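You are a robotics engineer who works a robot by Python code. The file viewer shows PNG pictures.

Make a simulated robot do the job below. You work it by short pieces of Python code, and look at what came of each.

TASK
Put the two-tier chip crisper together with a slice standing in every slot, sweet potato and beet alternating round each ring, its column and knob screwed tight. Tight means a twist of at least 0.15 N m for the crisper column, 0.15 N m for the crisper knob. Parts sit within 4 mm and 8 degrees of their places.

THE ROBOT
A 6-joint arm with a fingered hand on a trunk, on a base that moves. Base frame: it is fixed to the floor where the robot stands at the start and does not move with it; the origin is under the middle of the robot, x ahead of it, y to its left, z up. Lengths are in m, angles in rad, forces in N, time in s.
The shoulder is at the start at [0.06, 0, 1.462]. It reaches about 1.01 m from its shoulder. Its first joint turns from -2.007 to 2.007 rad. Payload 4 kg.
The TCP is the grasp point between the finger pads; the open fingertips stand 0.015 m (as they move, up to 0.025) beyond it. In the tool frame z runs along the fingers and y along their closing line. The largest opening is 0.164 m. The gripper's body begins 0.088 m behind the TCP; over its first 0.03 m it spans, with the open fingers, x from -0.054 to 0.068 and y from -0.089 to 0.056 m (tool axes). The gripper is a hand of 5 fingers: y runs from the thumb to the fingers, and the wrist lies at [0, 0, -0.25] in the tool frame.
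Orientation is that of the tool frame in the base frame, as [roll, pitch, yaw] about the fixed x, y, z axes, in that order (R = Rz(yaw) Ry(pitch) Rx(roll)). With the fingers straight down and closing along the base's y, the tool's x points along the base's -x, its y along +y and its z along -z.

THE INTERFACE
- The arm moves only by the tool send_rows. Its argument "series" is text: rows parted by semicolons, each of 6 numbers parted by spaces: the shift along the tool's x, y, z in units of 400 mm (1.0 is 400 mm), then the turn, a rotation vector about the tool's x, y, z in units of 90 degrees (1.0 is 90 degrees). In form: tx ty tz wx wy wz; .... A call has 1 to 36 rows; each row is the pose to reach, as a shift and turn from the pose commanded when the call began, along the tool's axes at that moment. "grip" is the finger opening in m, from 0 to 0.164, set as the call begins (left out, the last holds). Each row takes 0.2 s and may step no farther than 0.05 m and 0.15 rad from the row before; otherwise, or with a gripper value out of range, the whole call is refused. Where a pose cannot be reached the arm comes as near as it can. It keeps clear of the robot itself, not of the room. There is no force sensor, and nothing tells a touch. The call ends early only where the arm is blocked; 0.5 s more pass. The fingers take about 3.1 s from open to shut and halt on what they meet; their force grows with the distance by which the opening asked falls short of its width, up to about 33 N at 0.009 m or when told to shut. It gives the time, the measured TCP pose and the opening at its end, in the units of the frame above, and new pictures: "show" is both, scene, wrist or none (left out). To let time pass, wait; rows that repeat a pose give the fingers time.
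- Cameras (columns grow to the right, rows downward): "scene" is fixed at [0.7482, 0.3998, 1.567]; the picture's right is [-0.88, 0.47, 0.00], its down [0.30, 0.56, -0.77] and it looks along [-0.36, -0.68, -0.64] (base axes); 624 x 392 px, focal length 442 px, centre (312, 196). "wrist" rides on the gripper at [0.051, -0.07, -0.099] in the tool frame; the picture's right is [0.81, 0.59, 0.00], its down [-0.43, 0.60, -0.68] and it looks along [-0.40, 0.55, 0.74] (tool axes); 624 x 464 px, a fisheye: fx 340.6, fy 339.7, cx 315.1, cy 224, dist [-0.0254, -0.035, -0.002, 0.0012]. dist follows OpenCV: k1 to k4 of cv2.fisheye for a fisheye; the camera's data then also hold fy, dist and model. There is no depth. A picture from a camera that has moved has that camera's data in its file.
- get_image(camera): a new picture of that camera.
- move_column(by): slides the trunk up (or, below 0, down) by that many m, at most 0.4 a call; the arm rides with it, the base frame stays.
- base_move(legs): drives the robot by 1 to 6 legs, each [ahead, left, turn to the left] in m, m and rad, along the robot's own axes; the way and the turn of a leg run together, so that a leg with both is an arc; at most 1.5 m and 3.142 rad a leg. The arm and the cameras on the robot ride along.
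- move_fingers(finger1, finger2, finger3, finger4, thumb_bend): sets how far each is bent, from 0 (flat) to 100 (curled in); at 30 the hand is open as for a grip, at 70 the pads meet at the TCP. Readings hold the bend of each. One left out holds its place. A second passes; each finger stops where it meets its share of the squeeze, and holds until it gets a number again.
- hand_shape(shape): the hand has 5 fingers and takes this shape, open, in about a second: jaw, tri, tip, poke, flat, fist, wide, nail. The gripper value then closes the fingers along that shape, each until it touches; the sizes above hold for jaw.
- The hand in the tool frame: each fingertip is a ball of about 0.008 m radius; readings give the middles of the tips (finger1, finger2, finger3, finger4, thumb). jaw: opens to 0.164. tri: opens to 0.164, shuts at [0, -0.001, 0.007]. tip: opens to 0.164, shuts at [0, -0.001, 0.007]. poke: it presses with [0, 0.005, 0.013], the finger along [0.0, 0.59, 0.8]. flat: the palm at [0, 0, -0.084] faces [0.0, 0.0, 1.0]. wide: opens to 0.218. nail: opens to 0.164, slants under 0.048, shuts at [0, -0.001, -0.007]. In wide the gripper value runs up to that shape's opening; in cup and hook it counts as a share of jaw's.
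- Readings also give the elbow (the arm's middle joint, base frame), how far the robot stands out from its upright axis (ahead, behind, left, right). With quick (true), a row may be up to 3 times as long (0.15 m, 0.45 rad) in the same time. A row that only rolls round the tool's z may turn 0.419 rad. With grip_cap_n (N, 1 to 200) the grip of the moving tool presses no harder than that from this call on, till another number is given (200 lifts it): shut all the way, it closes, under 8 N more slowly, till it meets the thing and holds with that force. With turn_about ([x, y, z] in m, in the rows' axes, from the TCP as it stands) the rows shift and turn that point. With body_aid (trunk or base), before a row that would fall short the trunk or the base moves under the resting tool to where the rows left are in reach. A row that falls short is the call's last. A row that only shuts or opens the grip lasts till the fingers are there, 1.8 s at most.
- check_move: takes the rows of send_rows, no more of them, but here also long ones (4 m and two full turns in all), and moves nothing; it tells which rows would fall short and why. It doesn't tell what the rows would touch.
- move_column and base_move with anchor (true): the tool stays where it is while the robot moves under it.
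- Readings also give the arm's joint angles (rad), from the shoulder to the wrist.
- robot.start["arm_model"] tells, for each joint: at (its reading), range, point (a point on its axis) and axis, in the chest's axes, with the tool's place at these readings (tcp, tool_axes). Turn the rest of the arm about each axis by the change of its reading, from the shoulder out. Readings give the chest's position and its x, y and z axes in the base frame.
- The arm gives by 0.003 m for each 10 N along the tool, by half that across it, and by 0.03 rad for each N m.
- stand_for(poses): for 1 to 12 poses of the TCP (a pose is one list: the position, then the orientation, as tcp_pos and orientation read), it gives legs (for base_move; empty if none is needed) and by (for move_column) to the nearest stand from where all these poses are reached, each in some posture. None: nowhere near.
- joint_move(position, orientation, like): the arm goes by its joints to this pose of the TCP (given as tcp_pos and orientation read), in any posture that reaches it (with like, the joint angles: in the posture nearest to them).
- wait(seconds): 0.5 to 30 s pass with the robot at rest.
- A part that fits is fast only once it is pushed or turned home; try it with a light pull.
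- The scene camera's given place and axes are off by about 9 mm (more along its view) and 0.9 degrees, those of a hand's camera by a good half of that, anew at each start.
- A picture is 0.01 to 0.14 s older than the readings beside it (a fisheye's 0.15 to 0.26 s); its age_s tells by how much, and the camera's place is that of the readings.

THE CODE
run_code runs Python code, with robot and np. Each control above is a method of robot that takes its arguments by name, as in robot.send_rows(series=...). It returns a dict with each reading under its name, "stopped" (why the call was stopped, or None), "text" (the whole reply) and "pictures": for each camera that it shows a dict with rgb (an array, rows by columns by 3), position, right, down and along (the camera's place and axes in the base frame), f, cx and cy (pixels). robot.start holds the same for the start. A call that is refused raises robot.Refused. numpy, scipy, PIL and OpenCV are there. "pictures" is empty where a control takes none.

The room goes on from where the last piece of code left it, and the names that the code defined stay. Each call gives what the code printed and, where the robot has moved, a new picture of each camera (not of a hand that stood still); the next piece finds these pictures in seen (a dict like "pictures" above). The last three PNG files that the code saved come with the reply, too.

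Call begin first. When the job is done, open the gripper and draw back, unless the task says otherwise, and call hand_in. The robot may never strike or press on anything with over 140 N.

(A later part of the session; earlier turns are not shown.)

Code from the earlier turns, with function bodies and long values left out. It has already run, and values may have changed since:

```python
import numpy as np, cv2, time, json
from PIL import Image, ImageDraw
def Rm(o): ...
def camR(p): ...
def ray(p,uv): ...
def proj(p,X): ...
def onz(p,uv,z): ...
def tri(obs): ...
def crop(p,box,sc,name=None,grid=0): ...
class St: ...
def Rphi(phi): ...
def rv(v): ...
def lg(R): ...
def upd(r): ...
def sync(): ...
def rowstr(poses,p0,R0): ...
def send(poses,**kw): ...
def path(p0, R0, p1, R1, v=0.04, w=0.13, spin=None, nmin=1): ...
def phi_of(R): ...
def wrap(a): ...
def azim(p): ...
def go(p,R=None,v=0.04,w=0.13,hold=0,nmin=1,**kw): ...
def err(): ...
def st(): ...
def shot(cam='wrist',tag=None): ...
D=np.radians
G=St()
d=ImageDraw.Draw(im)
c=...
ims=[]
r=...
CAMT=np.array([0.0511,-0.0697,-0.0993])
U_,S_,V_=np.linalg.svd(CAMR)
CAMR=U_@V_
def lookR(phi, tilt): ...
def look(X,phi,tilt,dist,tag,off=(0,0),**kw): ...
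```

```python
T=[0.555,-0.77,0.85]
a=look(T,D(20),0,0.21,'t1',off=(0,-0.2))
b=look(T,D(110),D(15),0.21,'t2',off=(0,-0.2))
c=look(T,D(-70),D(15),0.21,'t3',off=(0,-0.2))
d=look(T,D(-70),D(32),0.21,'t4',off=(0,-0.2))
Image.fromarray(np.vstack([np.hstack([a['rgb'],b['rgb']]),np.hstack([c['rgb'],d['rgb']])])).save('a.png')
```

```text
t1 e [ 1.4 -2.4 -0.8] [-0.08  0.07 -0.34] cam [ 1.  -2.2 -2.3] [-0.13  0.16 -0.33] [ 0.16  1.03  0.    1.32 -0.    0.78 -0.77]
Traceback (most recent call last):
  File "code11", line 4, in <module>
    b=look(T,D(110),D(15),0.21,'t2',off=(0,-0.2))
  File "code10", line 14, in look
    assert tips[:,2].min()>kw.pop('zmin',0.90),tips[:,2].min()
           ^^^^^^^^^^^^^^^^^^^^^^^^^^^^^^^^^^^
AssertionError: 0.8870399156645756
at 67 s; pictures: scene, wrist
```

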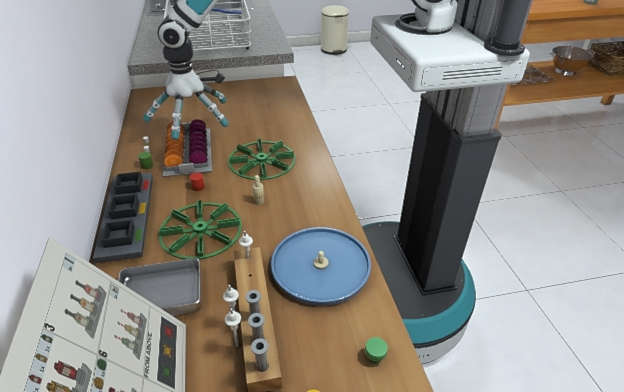

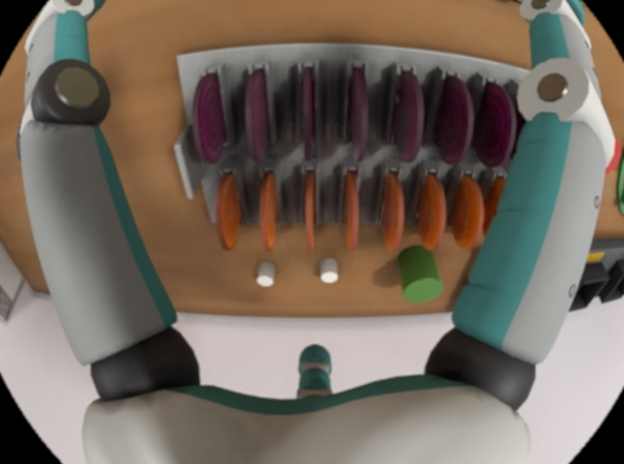

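```python
b=look(T,D(100),D(15),0.25,'t2',off=(0,-0.2))
c=look(T,D(-70),D(15),0.25,'t3',off=(0,-0.2))
d=look(T,D(-50),D(30),0.26,'t4',off=(0,-0.2))
Image.fromarray(np.vstack([np.hstack([a['rgb'],b['rgb']]),np.hstack([c['rgb'],d['rgb']])])).save('a.png')
crop(a,(160,20,540,310),3.5,'b.png',20)
```

```text
t2 e [-0.3 -1.5 -2. ] [ 0.06 -0.03  0.02] cam [ 1.4 -1.  -1.5] [0.01 0.07 0.06] [ 0.08  1.03  0.    1.22 -0.32  0.94 -1.9 ]
t3 e [ 0.1 -1.4 -1.2] [-0.08  0.26 -0.38] cam [ 2.6  0.5 -2.3] [-0.02  0.24 -0.28] [0.23 1.05 0.   1.18 0.3  0.98 0.55]
t4 e [ 1.5  2.  -1.9] [-2.04 -0.29 -2.52] cam [ 2.3  8.2 -4. ] [-1.79 -0.27 -2.53] [0.32 1.28 0.   0.77 0.4  1.4  0.19]
at 77 s; pictures: scene, wrist, a.png, b.png
```

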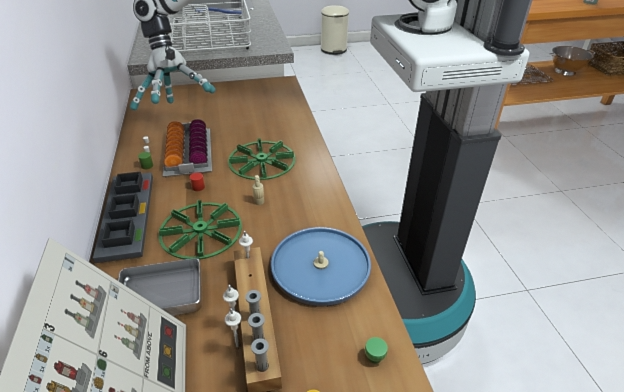

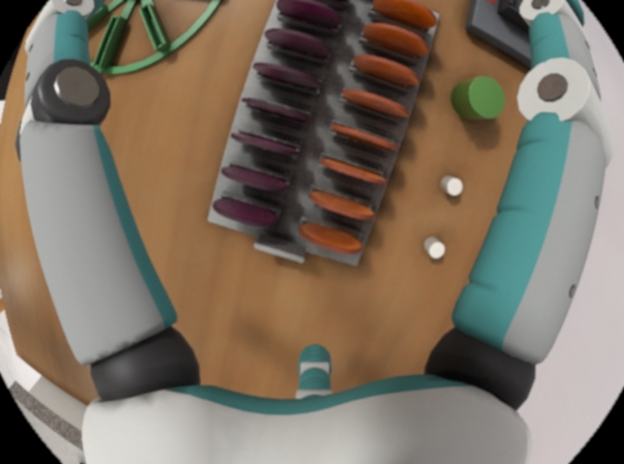

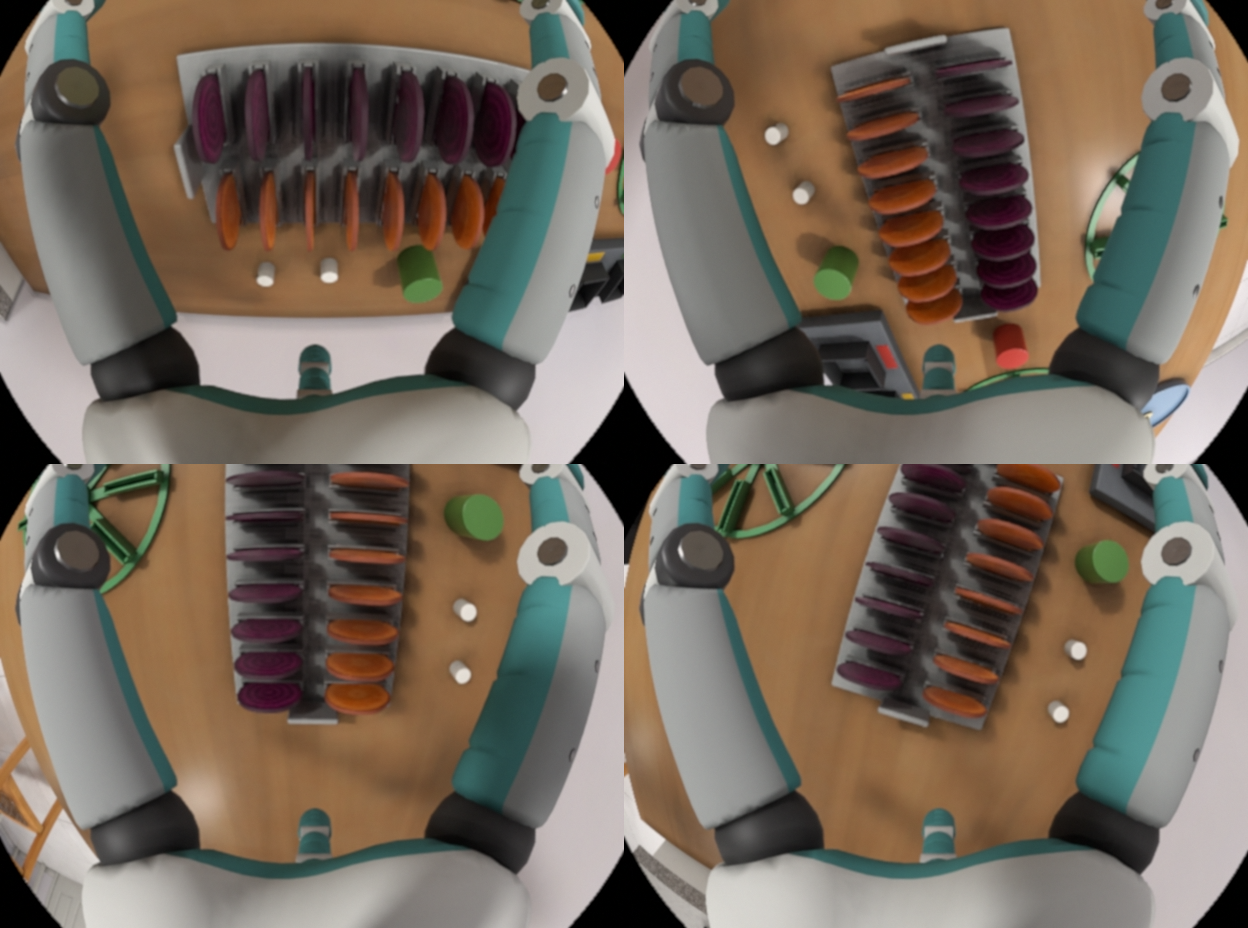

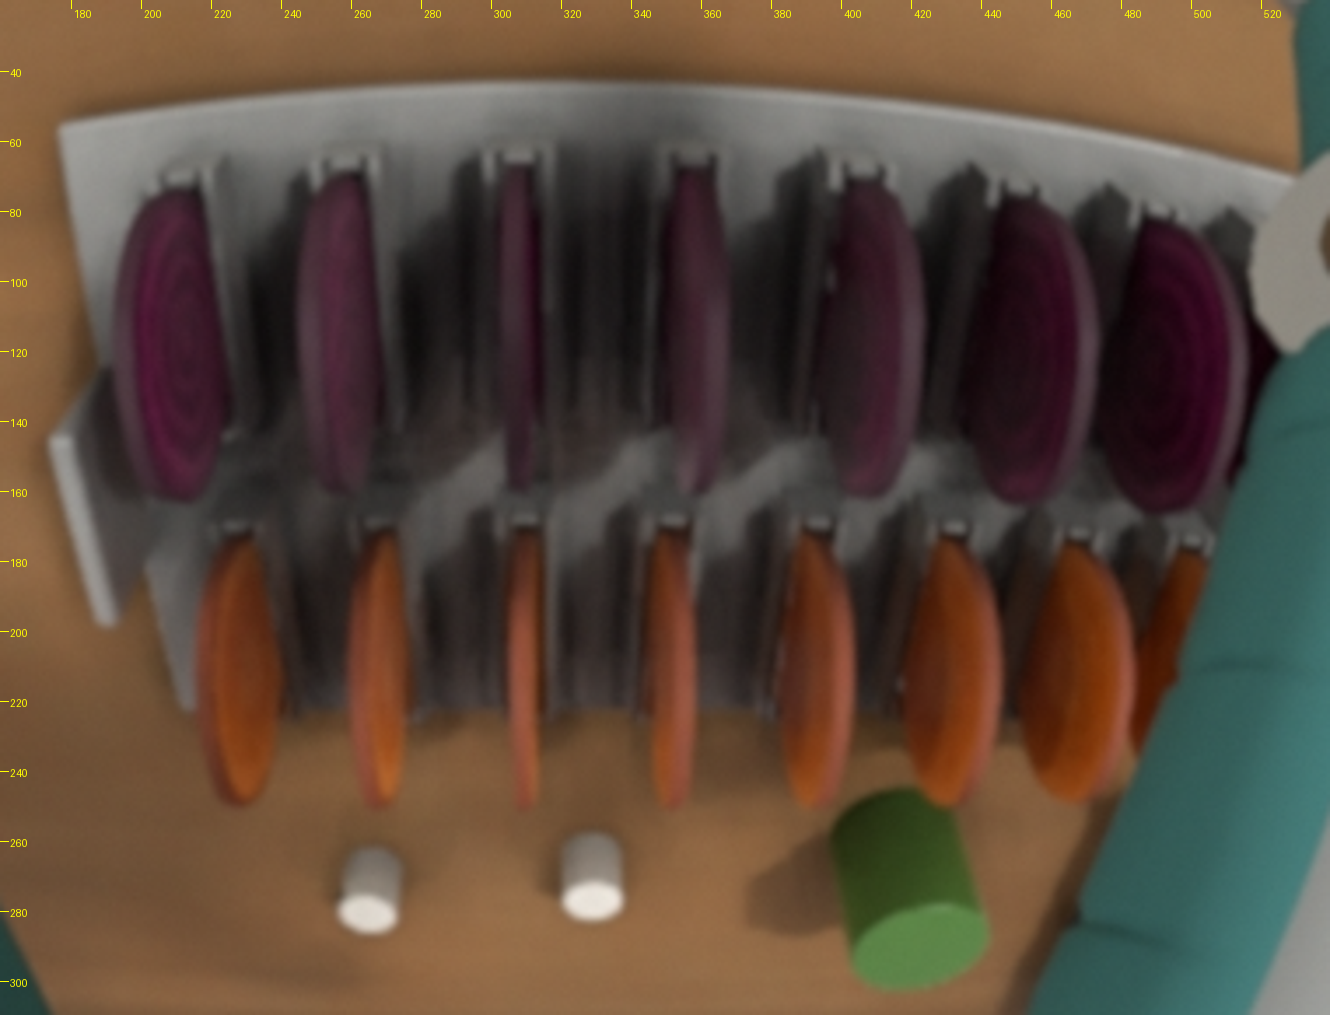

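```python
print(G.r['text'])
go([0.45,-0.68,1.02],D(-30)); st()
RB=[0.385,-0.60,0.83]
a=look(RB,D(-60),D(0),0.24,'b1',off=(0,-0.25))
b=look(RB,D(20),D(30),0.27,'b2',off=(0,-0.15))
c=look(RB,D(110),D(0),0.24,'b3',off=(0,-0.25))
d=look(RB,D(-150),D(20),0.25,'b4',off=(0,-0.15))
Image.fromarray(np.vstack([np.hstack([a['rgb'],b['rgb']]),np.hstack([c['rgb'],d['rgb']])])).save('a.png')
crop(b,(160,20,470,330),4,'b.png',20)
```

```text
time_s: 76.7
tcp_pos: [0.5574, -0.7866, 0.9788]
orientation: [-2.738, -0.282, 0.597]
finger_gap: 0.2178
shape: wide
bend: [0.0, 0.0, 0.0, 0.0, 0.0]
fingertips: [[0.1121, -0.0352, -0.0108], [0.0699, 0.0963, -0.0112], [-0.0691, 0.0952, -0.0105], [-0.1124, -0.036, -0.0111], [-0.0003, -0.1174, -0.0141]]
joint angles: [0.318, 1.283, 0.0, 0.771, 0.403, 1.395, 0.192]
elbow: [0.2439, -0.6936, 1.3522]
out of reach, approached as far as the arm can: row 5 (row 5: joint 5 at its end (1 is at the shoulder); short by 0.004 m and 0.052 rad)
joints allow a turn about the tool's z of: [2.793, -3.142]
trunk travel left (down, up): [-0.82, 0.17]
robot x, y, heading: [-0.1045, -0.4856, -0.272]
stands out: [0.848, 0.339, 0.308, 0.308]
chest position: [-0.102, -0.4845, 1.2923]
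chest axes: [[0.9636, -0.2675, -0.0023], [0.2675, 0.9636, 0.0], [0.0022, -0.0006, 1.0]]
t 79.1 p [ 0.4527 -0.6704  1.011 ] phi -32.2 e_mm [ 2.7  9.6 -9. ] e_deg [-1.73 -0.2  -2.23] gap 0.2178 q [ 0.05  0.63  0.    1.84 -0.04  0.66  0.28]
b1 e [  9.2   9.6 -10.6] [-1.63 -0.31 -2.43] cam [ 12.9  11.2 -12.8] [-1.58 -0.35 -2.33] [-0.14  0.69  0.    2.06 -0.07  0.38  1.03]
Traceback (most recent call last):
  File "code13", line 6, in <module>
    b=look(RB,D(20),D(30),0.27,'b2',off=(0,-0.15))
  File "code10", line 14, in look
    assert tips[:,2].min()>kw.pop('zmin',0.90),tips[:,2].min()
           ^^^^^^^^^^^^^^^^^^^^^^^^^^^^^^^^^^^
AssertionError: 0.8960417503534556
at 81 s; pictures: scene, wrist
```

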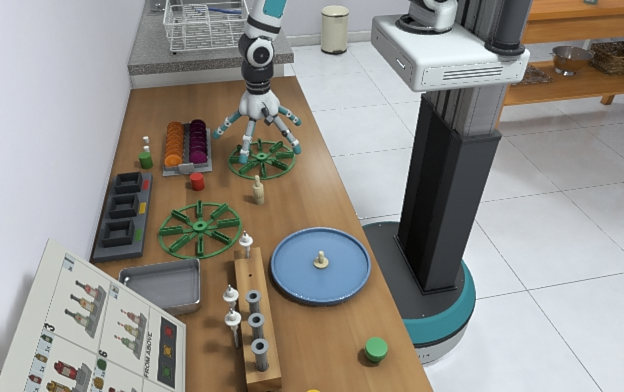

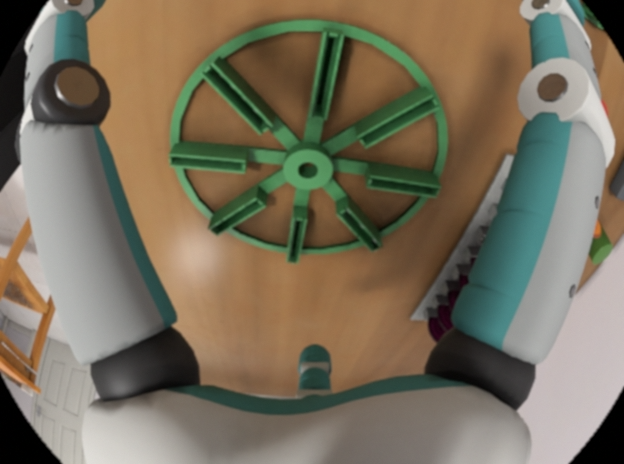

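```python
lib3=r'''
def sync():
    G.cp=G.p.copy(); G.cR=G.R.copy(); G.pairs=[]; G.epoch=getattr(G,'epoch',0)+1
def send(poses,free=True,**kw):
    r=None
    while poses:
        n=0
        for p,R in poses[:36]:
            if np.linalg.norm(lg(G.cR.T@R))>2.7 and n>0: break
            n+=1
        ch,poses=poses[:n],poses[n:]
        k=dict(kw)
        if poses: k.pop('show',None)
        moved=np.linalg.norm(ch[-1][0]-G.cp)>0.01 or np.linalg.norm(lg(G.cR.T@ch[-1][1]))>0.1
        r=upd(robot.send_rows(series=rowstr(ch,G.cp,G.cR),**k))
        kw.pop('grip',None)
        G.cp,G.cR=ch[-1][0].copy(),ch[-1][1].copy()
        if r.get('stopped') or 'out of reach' in r['text'] or 'short by' in r['text']:
            print(r['text'][:1200]); sync(); raise RuntimeError('stopped/short')
        if free and moved: G.pairs.append((G.cp.copy(),G.cR.copy(),G.p.copy(),G.R.copy()))
    return r
def offs(pairs=None):
    pairs=pairs or G.pairs
    A=[];b=[]
    c=np.mean([x[0] for x in pairs],0)
    for cp,cR,p,R in pairs:
        d=cp-c; K=np.array([[0,d[2],-d[1]],[-d[2],0,d[0]],[d[1],-d[0],0]])
        A.append(np.hstack([np.eye(3),K])/0.0012); b.append((p-cp)/0.0012)
        A.append(np.hstack([np.zeros((3,3)),np.eye(3)])/0.003); b.append(lg(R@cR.T)/0.003)
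    A=np.vstack(A); b=np.hstack(b); x=np.linalg.lstsq(A,b,rcond=None)[0]
    res=(b-A@x).reshape(-1,6)*np.array([1.2]*3+[np.degrees(.003)]*3)
    return c,x[:3],rv(x[3:]),res
def resync():
    c,t,Q,res=offs()
    print('resync n',len(G.pairs),'t',(t*1000).round(1),'rot',np.degrees(lg(Q)).round(2),'res sd',res.std(0).round(2))
    f=lambda p:c+t+Q@(p-c)
    G.cp=f(G.cp); G.cR=Q@G.cR
    G.pairs=[(f(a),Q@b,c_,d) for a,b,c_,d in G.pairs]
    for p in G.pics.values():
        if p.get('epoch')==G.epoch: p['cp']=f(p['cp']); p['cR']=Q@p['cR']
    return res
def shot(cam='wrist',tag=None):
    r=robot.get_image(camera=cam); p=dict(r['pictures'][cam])
    p['tp']=G.p.copy(); p['tR']=G.R.copy(); p['cp']=G.cp.copy(); p['cR']=G.cR.copy(); p['cam']=cam; p['tips']=np.array(G.r['fingertips']); p['q']=G.q.copy(); p['epoch']=G.epoch
    if tag: G.pics[tag]=p
    return p
def tile(ps,name,n=2):
    a=[p['rgb'] if isinstance(p,dict) else np.array(p) for p in ps]
    while len(a)%n: a.append(a[0]*0)
    Image.fromarray(np.vstack([np.hstack(a[i:i+n]) for i in range(0,len(a),n)])).save(name)
'''
open('lib3.py','w').write(lib3); exec(lib3)
sync()
a=look(RB,D(-50),D(0),0.24,'b1',off=(0,-0.25))
b=look(RB,D(20),D(30),0.28,'b2',off=(0,-0.15))
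c=look(RB,D(110),D(0),0.24,'b3',off=(0,-0.25))
d=look(RB,D(-150),D(20),0.27,'b4',off=(0,-0.15))
tile([a,b,c,d],'a.png')
crop(b,(160,20,470,330),4,'b.png',20)
```

```text
b1 e [ 0.1 -1.9  1.3] [-0.1   0.07 -0.06] cam [ 0.1 -1.9  0.5] [0.   0.07 0.06] [-0.1   0.64  0.    2.1  -0.    0.39  0.7 ]
b2 e [-0.9 -0.6  2.1] [-0.24  0.14  0.11] cam [-0.7 -0.5 -0.4] [-0.22  0.25 -0.01] [-0.03  0.85  0.    1.63  0.02  1.18 -0.6 ]
b3 e [-1.1 -2.5  1.9] [-0.05  0.04  0.2 ] cam [ 0.7 -1.6 -0.5] [-0.18  0.09  0.22] [ 0.03  0.65  0.    2.08 -0.    0.4  -2.22]
b4 e [-0.6 -1.4 -0.9] [-0.17  0.6   0.13] cam [ 0.7 -0.9 -1. ] [-0.08  0.45  0.16] [-0.02  0.53  0.    2.29  1.86  0.05  0.52]
at 97 s; pictures: scene, wrist, a.png, b.png
```

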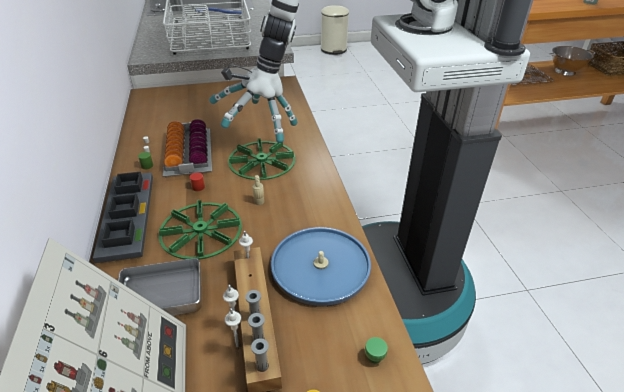

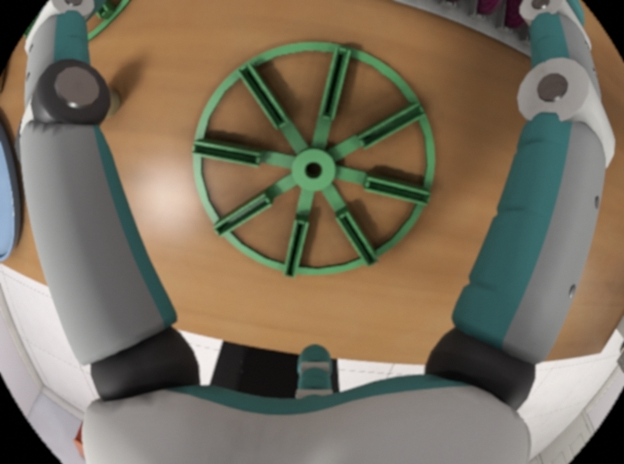

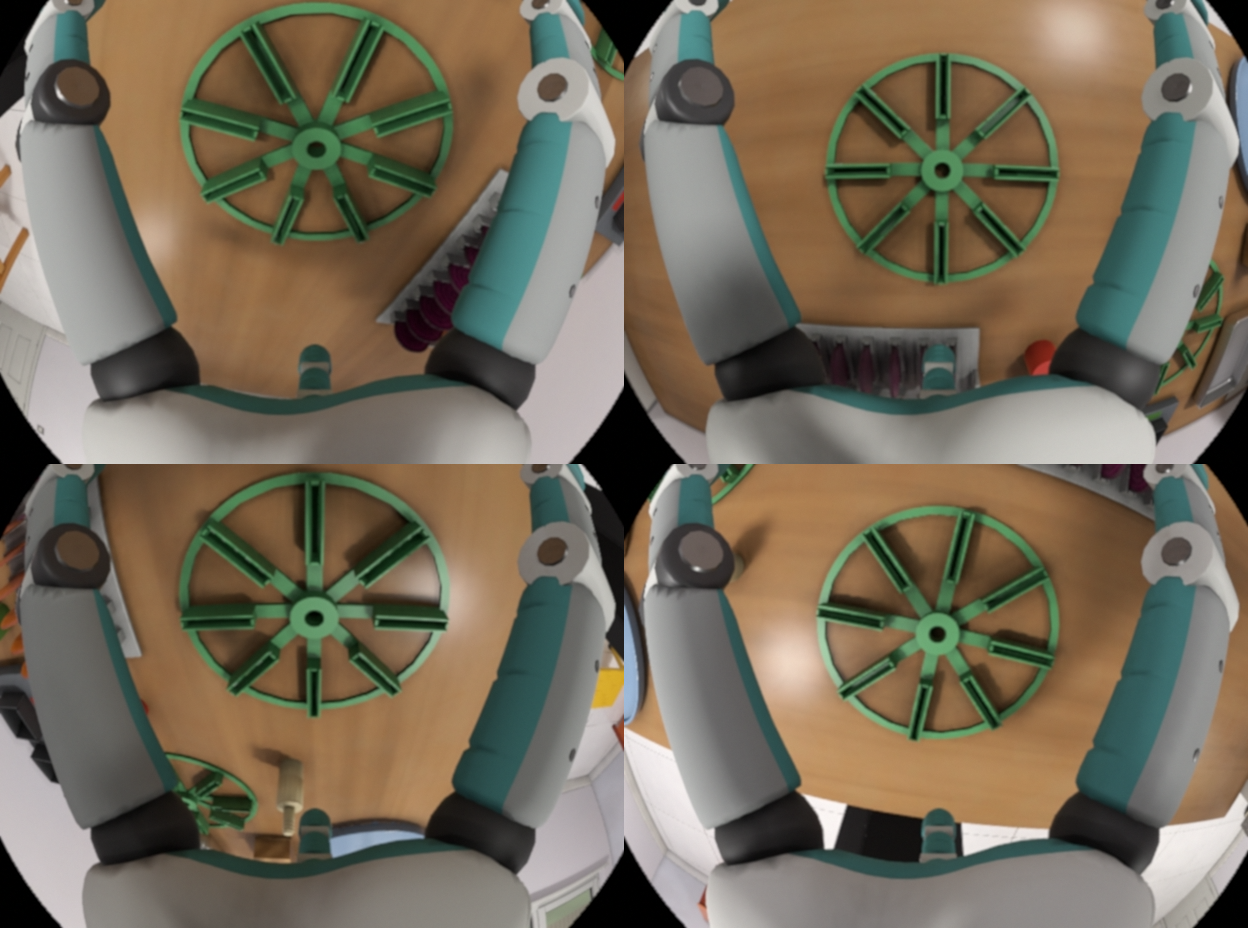

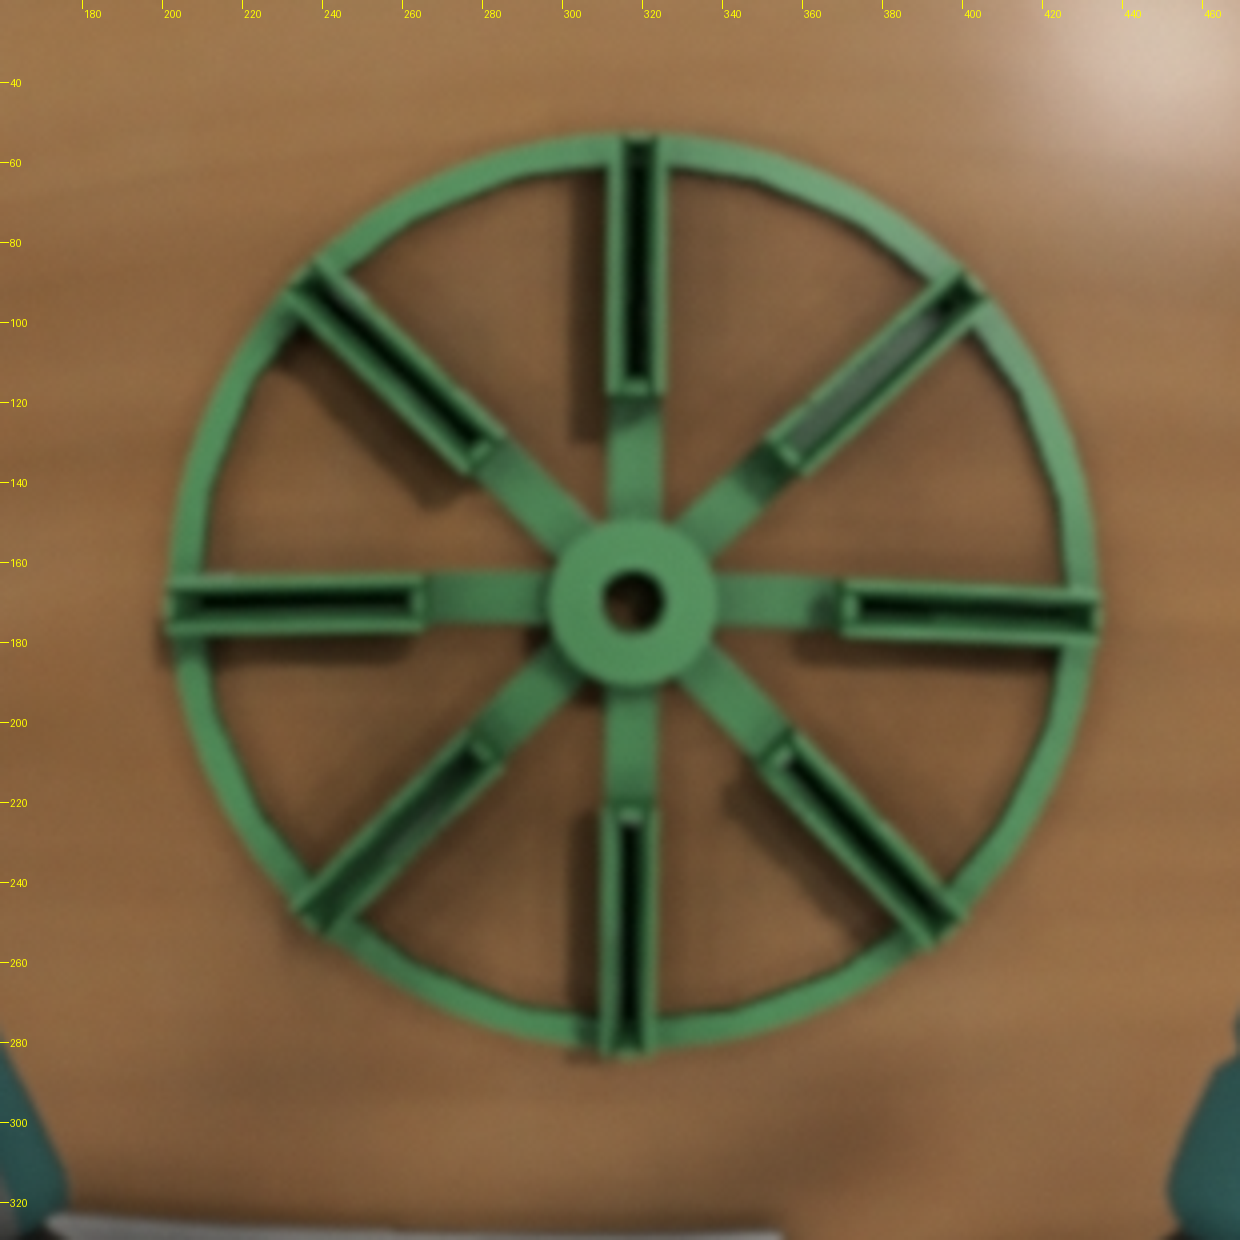

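```python
go([0.40,-0.55,1.04],D(0))
CL=[0.463,-0.43,0.865]
a=look(CL,D(20),D(-10),0.22,'c1',off=(0,0.0),zmin=0.93)
b=look(CL,D(-70),D(0),0.24,'c2',off=(0,0.0),zmin=0.93)
RA=[0.625,-0.395,0.83]
c=look(RA,D(10),D(0),0.27,'a1',off=(0,-0.25),zmin=0.93)
go([0.45,-0.35,1.04],D(60))
BS=[0.425,-0.165,0.84]
d=look(BS,D(100),D(0),0.27,'s1',off=(0,-0.2),zmin=0.93)
tile([a,b,c,d],'a.png')
tile([crop(a,(255,150,375,300),5,grid=20),crop(b,(255,150,375,300),5,grid=20)],'b.png')
```

```text
Traceback (most recent call last):
  File "code15", line 4, in <module>
    a=look(CL,D(20),D(-10),0.22,'c1',off=(0,0.0),zmin=0.93)
  File "code10", line 14, in look
    assert tips[:,2].min()>kw.pop('zmin',0.90),tips[:,2].min()
           ^^^^^^^^^^^^^^^^^^^^^^^^^^^^^^^^^^^
AssertionError: 0.8826007401964606
at 102 s; pictures: scene, wrist
```

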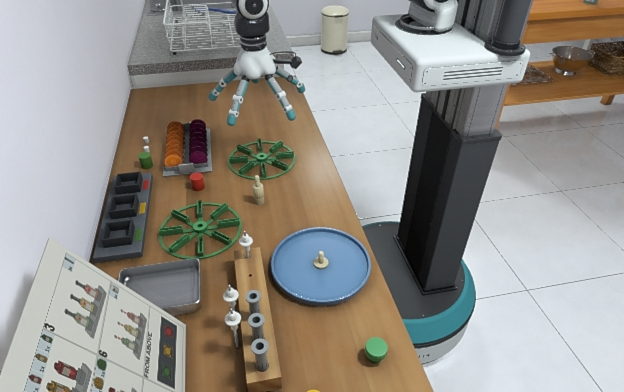

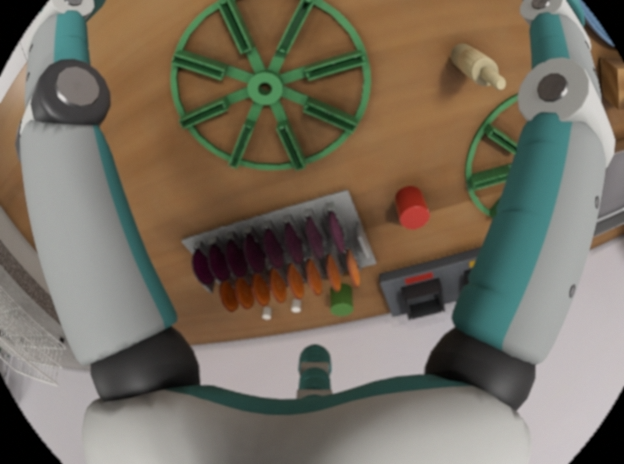

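```python
def look(X,phi,tilt,dist,tag,off=(0,0),zmin=0.90,pr=True,**kw):
    R=lookR(phi,tilt); C=R@CAMR
    d=C@np.array([off[0],off[1],1.]); d/=np.linalg.norm(d)
    while True:
        p=np.array(X)-d*dist-R@CAMT
        tp=np.array(G.r['fingertips'])
        if (p+tp@R.T)[:,2].min()-0.01>zmin: break
        dist+=0.003
    go(p,R,**kw); w=shot('wrist',tag)
    if pr: print(tag,'d %.3f'%dist,'e',err()[0].round(1),err()[1].round(2),'cam',((w['position']-(G.cp+G.cR@CAMT))*1000).round(1),np.degrees(lg(camR(w)@(G.cR@CAMR).T)).round(2),G.q.round(2))
    return w
a=look(CL,D(20),D(0),0.2,'c1',off=(0,0.0),zmin=0.93)
b=look(CL,D(80),D(0),0.2,'c2',off=(0,0.0),zmin=0.93)
RA=[0.625,-0.395,0.83]
go(G.cp+[0,0,0.07])
c=look(RA,D(30),D(0),0.27,'a1',off=(0,-0.25),zmin=0.99)
BS=[0.425,-0.165,0.84]
d=look(BS,D(100),D(0),0.27,'s1',off=(0,-0.2),zmin=0.99)
tile([a,b,c,d],'a.png')
tile([crop(a,(255,150,375,300),5,grid=20),crop(b,(255,150,375,300),5,grid=20)],'b.png')
```

```text
c1 d 0.224 e [ 1.6 -0.1 -3.6] [-0.01  0.52  0.07] cam [ 3.5 -2.1 -3.1] [ 0.22  0.64 -0.1 ] [-0.46  0.71  0.    2.02  0.01  0.42 -0.18]
c2 d 0.224 e [ 0.1 -1.1 -0.9] [-0.15  0.67  0.4 ] cam [ 1.8 -1.3  0. ] [-0.23  0.66  0.42] [-0.32  0.72  0.    2.   -0.    0.44 -1.35]
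a1 d 0.297 e [-2.  -1.3 -1.5] [-0.04  0.41  0.32] cam [ 0.2 -2.3 -2.6] [-0.09  0.54  0.27] [-0.44  0.89  0.    1.43  0.    0.83 -0.35]
s1 d 0.294 e [-2.3 -1.4 -3.6] [-0.25  0.54  0.35] cam [-0.7 -0.6 -4.4] [-0.37  0.66  0.38] [-0.82  0.67  0.    1.85  0.    0.63 -1.2 ]
at 112 s; pictures: scene, wrist, a.png, b.png
```

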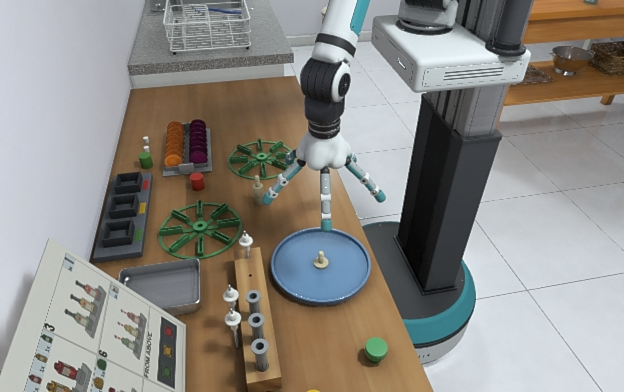

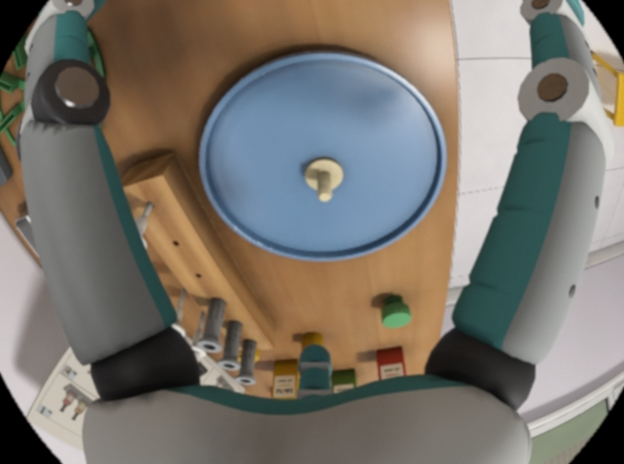

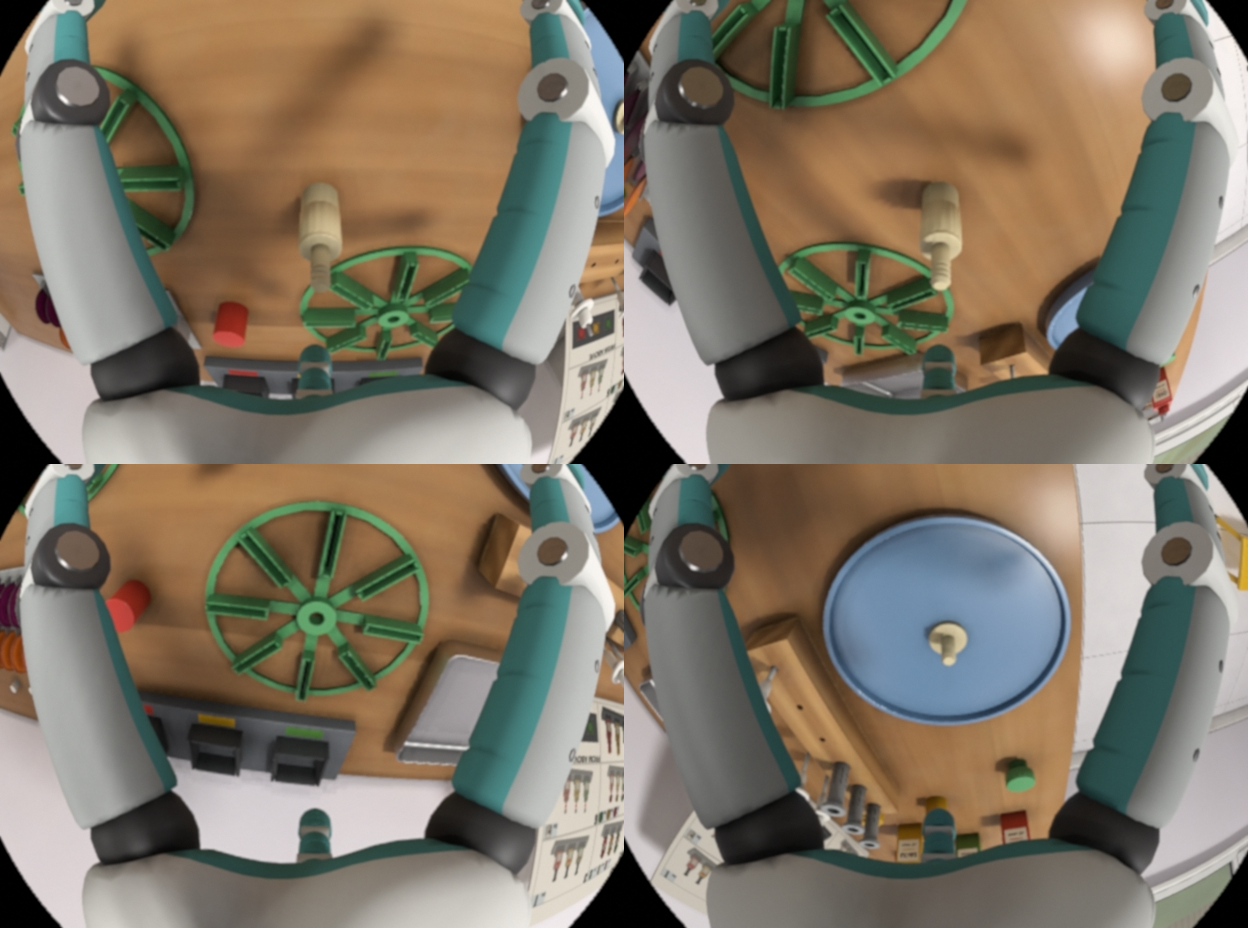

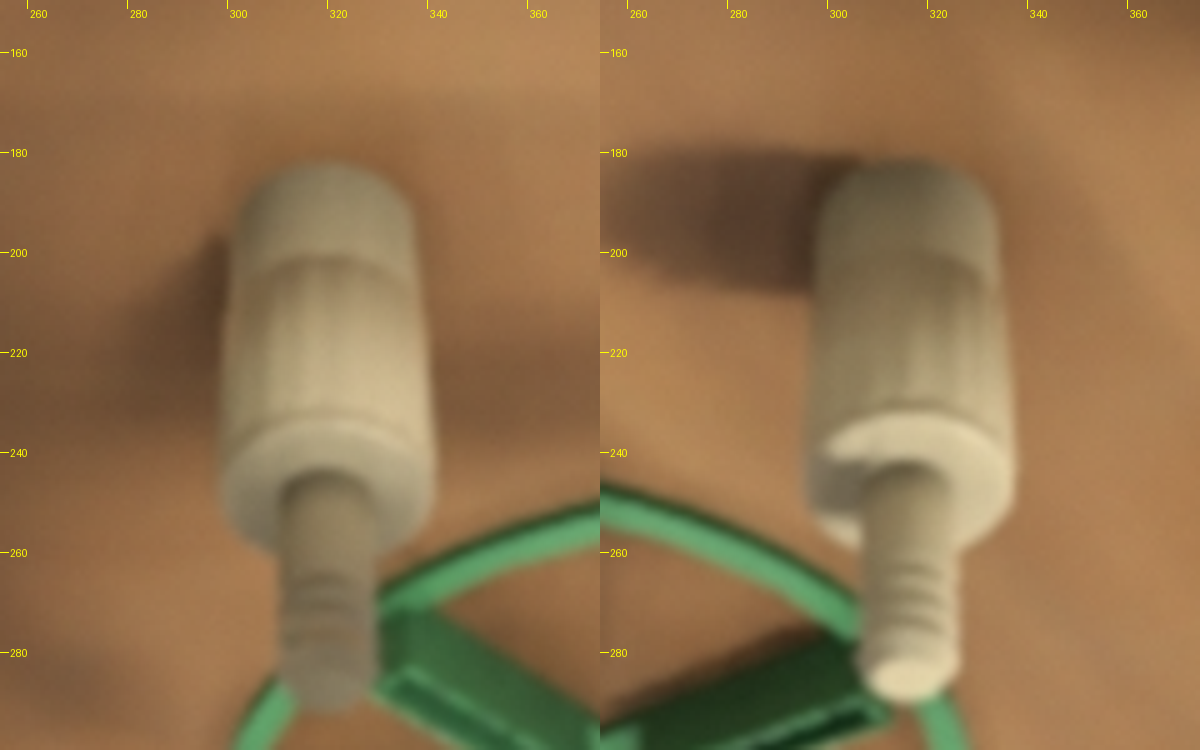

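```python
go([0.40,-0.50,1.04],D(60)); sync()
RB=[0.387,-0.598,0.83]
views=[(60,0,.24,(0,-.25)),(110,0,.22,(0.1,-.2)),(150,0,.26,(-0.15,-.1)),(130,15,.27,(0,-.1)),(80,25,.27,(0.1,-.15)),(30,0,.30,(0.15,0.0)),(0,0,.21,(0,-.15)),(-20,20,.26,(-.1,-.2)),(-50,0,.26,(-0.15,-.25)),(-90,0,.22,(0,-.15)),(-130,0,.25,(0.1,-.25)),(-160,0,.22,(0,-.1)),(-100,20,.28,(0,-.25)),(-40,-10,.28,(0,-.2)),(20,10,.22,(0,-.15)),(60,0,.24,(0,-.25))]
for i,(f,t,d_,o) in enumerate(views):
    look(RB,D(f),D(t),d_,'k%d'%i,off=o,zmin=0.925)
res=resync(); print(res.round(2))
```

```text
k0 d 0.240 e [-0.8  3.3  1. ] [-0.26 -0.05  0.23] cam [1.4 2.2 0.3] [-0.25 -0.04  0.19] [-0.01  0.62  0.    2.15 -0.    0.36 -1.31]
k1 d 0.229 e [1.2 3.1 3.9] [-0.33  0.12  0.49] cam [4.2 3.9 3.2] [-0.53  0.17  0.41] [ 0.02  0.72  0.    1.99 -0.01  0.42 -2.2 ]
k2 d 0.260 e [1.2 3.6 3.2] [-0.35 -0.04  0.25] cam [3.2 5.1 2.5] [-0.53  0.01  0.29] [ 0.11  0.69  0.    2.02 -0.01  0.43 -3.  ]
k3 d 0.270 e [-0.1  1.9  0.7] [-0.42 -0.03  0.5 ] cam [1.3 4.4 0.7] [-0.49 -0.03  0.46] [-0.1   0.61  0.    2.11 -0.66  0.43 -1.84]
k4 d 0.279 e [-1.1  3.6  2. ] [-0.33 -0.22  0.12] cam [-1.4  3.3  1.4] [-0.46 -0.07  0.06] [-0.18  0.74  0.    1.82 -0.42  0.91 -1.17]
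k5 d 0.300 e [0.6 2.5 3.1] [-0.47 -0.1   0.21] cam [-0.   2.5  2. ] [-0.42 -0.01  0.23] [ 0.12  0.49  0.    2.4  -0.02  0.24 -0.9 ]
k6 d 0.237 e [-0.4  1.3  1.7] [-0.46 -0.03  0.07] cam [-1.2  0.8  1.1] [-0.39  0.2   0.09] [-0.1   0.63  0.    2.2  -0.02  0.3  -0.16]
k7 d 0.266 e [-0.8  2.3  2.2] [-0.24 -0.07  0.17] cam [0.1 3.2 1.7] [-0.25  0.09  0.16] [ 0.02  0.74  0.    1.83  0.28  0.86 -0.16]
k8 d 0.260 e [0.6 2.5 1.8] [-0.31 -0.04 -0.06] cam [1.2 2.2 1.9] [-0.18 -0.04 -0.06] [-0.15  0.65  0.    2.   -0.01  0.48  0.76]
k9 d 0.235 e [-1.6  3.9  1.9] [-0.44  0.11  0.17] cam [-0.9  5.7  0. ] [-0.39 -0.04  0.28] [-0.15  0.72  0.    2.01 -0.02  0.41  1.46]
k10 d 0.250 e [0.3 0.9 1.7] [-0.33 -0.17  0.41] cam [-0.7  3.4  1.1] [-0.2  -0.41  0.38] [-0.13  0.66  0.    2.02 -0.01  0.46  2.13]
k11 d 0.244 e [0.6 1.  3.2] [ 0.03 -0.09 -0.19] cam [2.8 1.3 1.4] [-0.   -0.17 -0.05] [-0.04  0.78  0.    1.86  0.    0.5   2.56]
k12 d 0.280 e [-0.8  3.8  3. ] [-0.41 -0.42  0.32] cam [-0.7  4.9  1.1] [-0.37 -0.57  0.21] [0.13 0.51 0.   2.24 0.94 0.4  0.46]
k13 d 0.280 e [-0.6  3.9  1. ] [-0.17 -0.22  0.29] cam [-0.1  3.2 -0.1] [ 0.03 -0.21  0.23] [-0.34  0.56  0.    2.22 -0.5   0.36  1.23]
k14 d 0.250 e [0.1 2.2 1.6] [-0.22 -0.27  0.52] cam [0.4 1.7 1.2] [-0.18 -0.14  0.38] [-0.05  0.66  0.    2.06  0.01  0.59 -0.59]
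k15 d 0.240 e [-1.3  2.7  0.9] [-0.5  -0.11  0.11] cam [-0.3  4.1 -0.4] [-0.62  0.03  0.12] [-0.02  0.62  0.    2.15 -0.02  0.36 -1.29]
resync n 16 t [-0.2  2.6  2.1] rot [-0.33 -0.1   0.22] res sd [0.8  0.98 0.84 0.13 0.13 0.19]
[[-0.69  0.78 -1.04  0.07  0.06  0.  ]
 [ 1.22  0.51  1.58  0.    0.23  0.26]
 [ 1.02  0.98  0.67 -0.02  0.07  0.03]
 [-0.07 -0.9  -1.58 -0.09  0.07  0.28]
 [-1.    0.71 -0.26  0.   -0.12 -0.1 ]
 [ 0.64  0.3   1.05 -0.14  0.   -0.02]
 [-0.18 -1.06 -0.18 -0.13  0.07 -0.16]
 [-0.54 -0.56  0.23  0.09  0.03 -0.05]
 [ 0.98 -0.38 -0.12  0.02  0.07 -0.29]
 [-1.31  1.21  0.02 -0.11  0.22 -0.05]
 [ 0.66 -1.89 -0.23 -0.   -0.07  0.18]
 [ 0.74 -1.72  0.91  0.36  0.02 -0.41]
 [-0.56  0.98  0.94 -0.09 -0.31  0.1 ]
 [-0.03  1.21 -0.54  0.16 -0.12  0.07]
 [ 0.32 -0.34 -0.32  0.11 -0.17  0.3 ]
 [-1.19  0.18 -1.14 -0.17 -0.01 -0.11]]
at 146 s; pictures: scene, wrist
```

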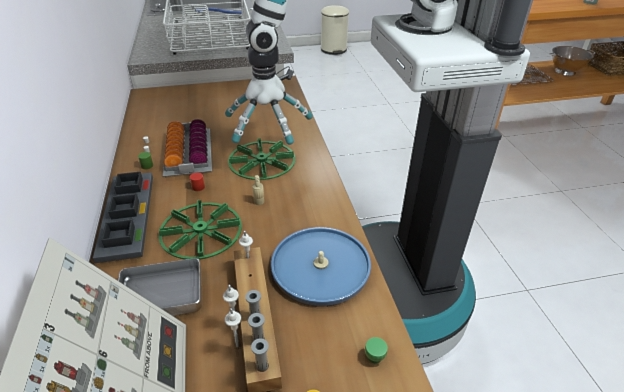

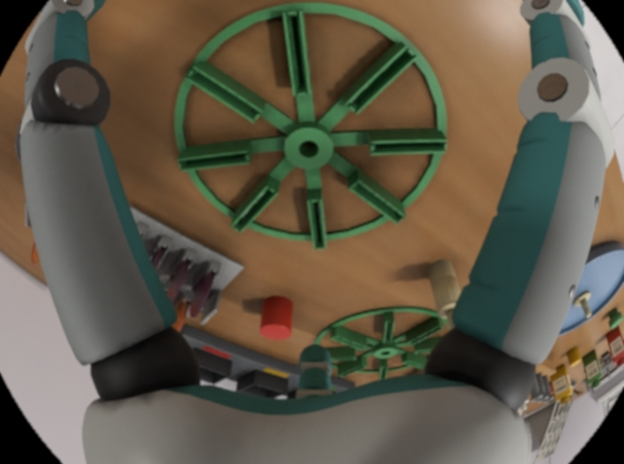

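```python
from scipy.optimize import least_squares
from scipy import ndimage as ndi
def camof(p,T=None,Q=None,mode='cmd'):
    T=CAMT if T is None else T; Q=CAMR if Q is None else Q
    P,R=(p['cp'],p['cR']) if mode=='cmd' else (p['tp'],p['tR'])
    C=R@Q; q={k:p[k] for k in('f','fy','cx','cy','dist','model','rgb')}
    q.update(position=P+R@T,right=C[:,0],down=C[:,1],along=C[:,2]); return q
def rect(c,ctr,z,half=0.11,res=0.00025,ang=0):
    n=int(2*half/res); g=(np.arange(n)-(n-1)/2)*res; a,b=np.meshgrid(g,-g)
    X=np.stack([ctr[0]+a*np.cos(ang)-b*np.sin(ang),ctr[1]+a*np.sin(ang)+b*np.cos(ang),z+0*a],-1).reshape(-1,3)
    uv=proj(c,X).reshape(n,n,2).astype(np.float32)
    return cv2.remap(c['rgb'],uv[...,0],uv[...,1],cv2.INTER_CUBIC)
K=[G.pics['k%d'%i] for i in range(16)]
holes=[]
for p in K:
    c=camof(p); u=proj(c,[0.387,-0.598,0.833])[0]; g=p['rgb'][...,1].astype(float)
    for it in range(4):
        yy,xx=np.mgrid[:464,:624]; m=np.hypot(xx-u[0],yy-u[1])<13
        w=np.clip(np.percentile(g[m],90)*0.7-g,0,25)*m; u=np.array([(w*xx).sum(),(w*yy).sum()])/w.sum()
    holes.append(u)
def f(x,mode):
    return np.hstack([proj(camof(p,CAMT+x[3:6],CAMR@rv(x[6:9]),mode),x[:3])[0]-u for p,u in zip(K,holes)]+[x[3:6]/0.004*0.7,x[6:9]/0.008*0.7])
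for mode in['cmd','rd']:
    o=least_squares(f,[.387,-.598,.83,0,0,0,0,0,0],args=(mode,)); print(mode,o.x,o.fun[:32].std(),o.fun[:32].round(1))
    if mode=='cmd': x0=o.x
ims=[rect(camof(K[i],CAMT+x0[3:6],CAMR@rv(x0[6:9])),x0[:2],x0[2],res=0.00035,ang=D(-16)) for i in (0,4,7,12)]
tile(ims,'a.png')
```

```text
cmd [ 0.3854 -0.5981  0.8319  0.0086 -0.0089 -0.0005 -0.0327 -0.0122  0.0286] 5.224332745707865 [ 6.5 -1.6 -4.9 -4.2  0.1 -5.3  0.1 -2.   0.5  2.6  2.4  3.1 -0.7 11.   2.6  2.6  3.  -7.  -1.9 14.3 -6.3 -6.6 -0.7 -4.4 -3.8  0.3 -6.6  8.   5.1 -3.   4.4
 -7.3]
rd [ 0.3853 -0.5982  0.832   0.0097 -0.0068  0.0036 -0.0395 -0.0193  0.0202] 5.271234980710968 [ 4.8 -0.9 -3.7 -6.2  1.1 -6.5 -0.3  0.   0.1  2.3  2.9  2.4  0.8 10.7  3.   2.   1.5 -7.8  0.6 14.2 -8.4 -6.  -1.3 -3.8 -2.9  0.3 -7.2  9.5  4.6 -3.8  3.9
 -5.7]
at 146 s; pictures: a.png
```

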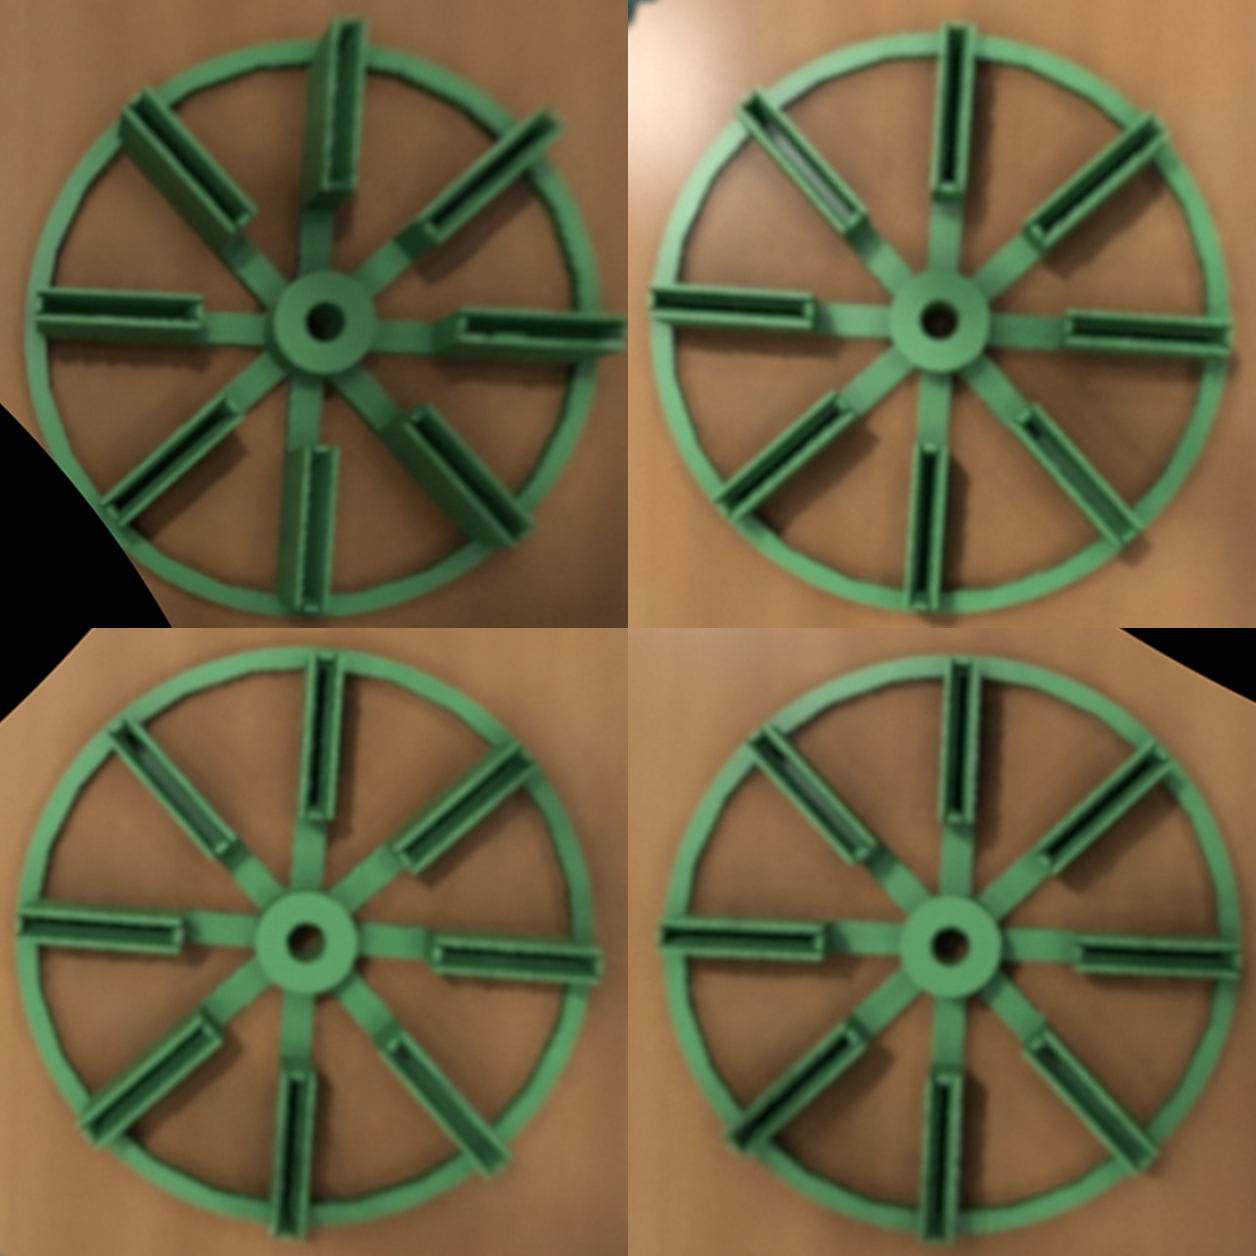

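```python
ims=[]
for p,u in zip(K,holes):
    c=camof(p); u0=proj(c,[0.387,-0.598,0.833])[0]; b=(int(u0[0])-35,int(u0[1])-35,int(u0[0])+35,int(u0[1])+35)
    im=crop(p,b,4); d=ImageDraw.Draw(im)
    for q,col in((u,'red'),(u0,'yellow')):
        x,y=(q-b[:2]+.5)*4; d.ellipse([x-3,y-3,x+3,y+3],fill=col)
    ims.append(im)
tile(ims,'a.png',4); print([p['age_s'] for p in K])
```

```text
[0.233, 0.251, 0.235, 0.219, 0.237, 0.238, 0.239, 0.24, 0.241, 0.242, 0.242, 0.243, 0.244, 0.229, 0.23, 0.231]
at 146 s; pictures: a.png
```

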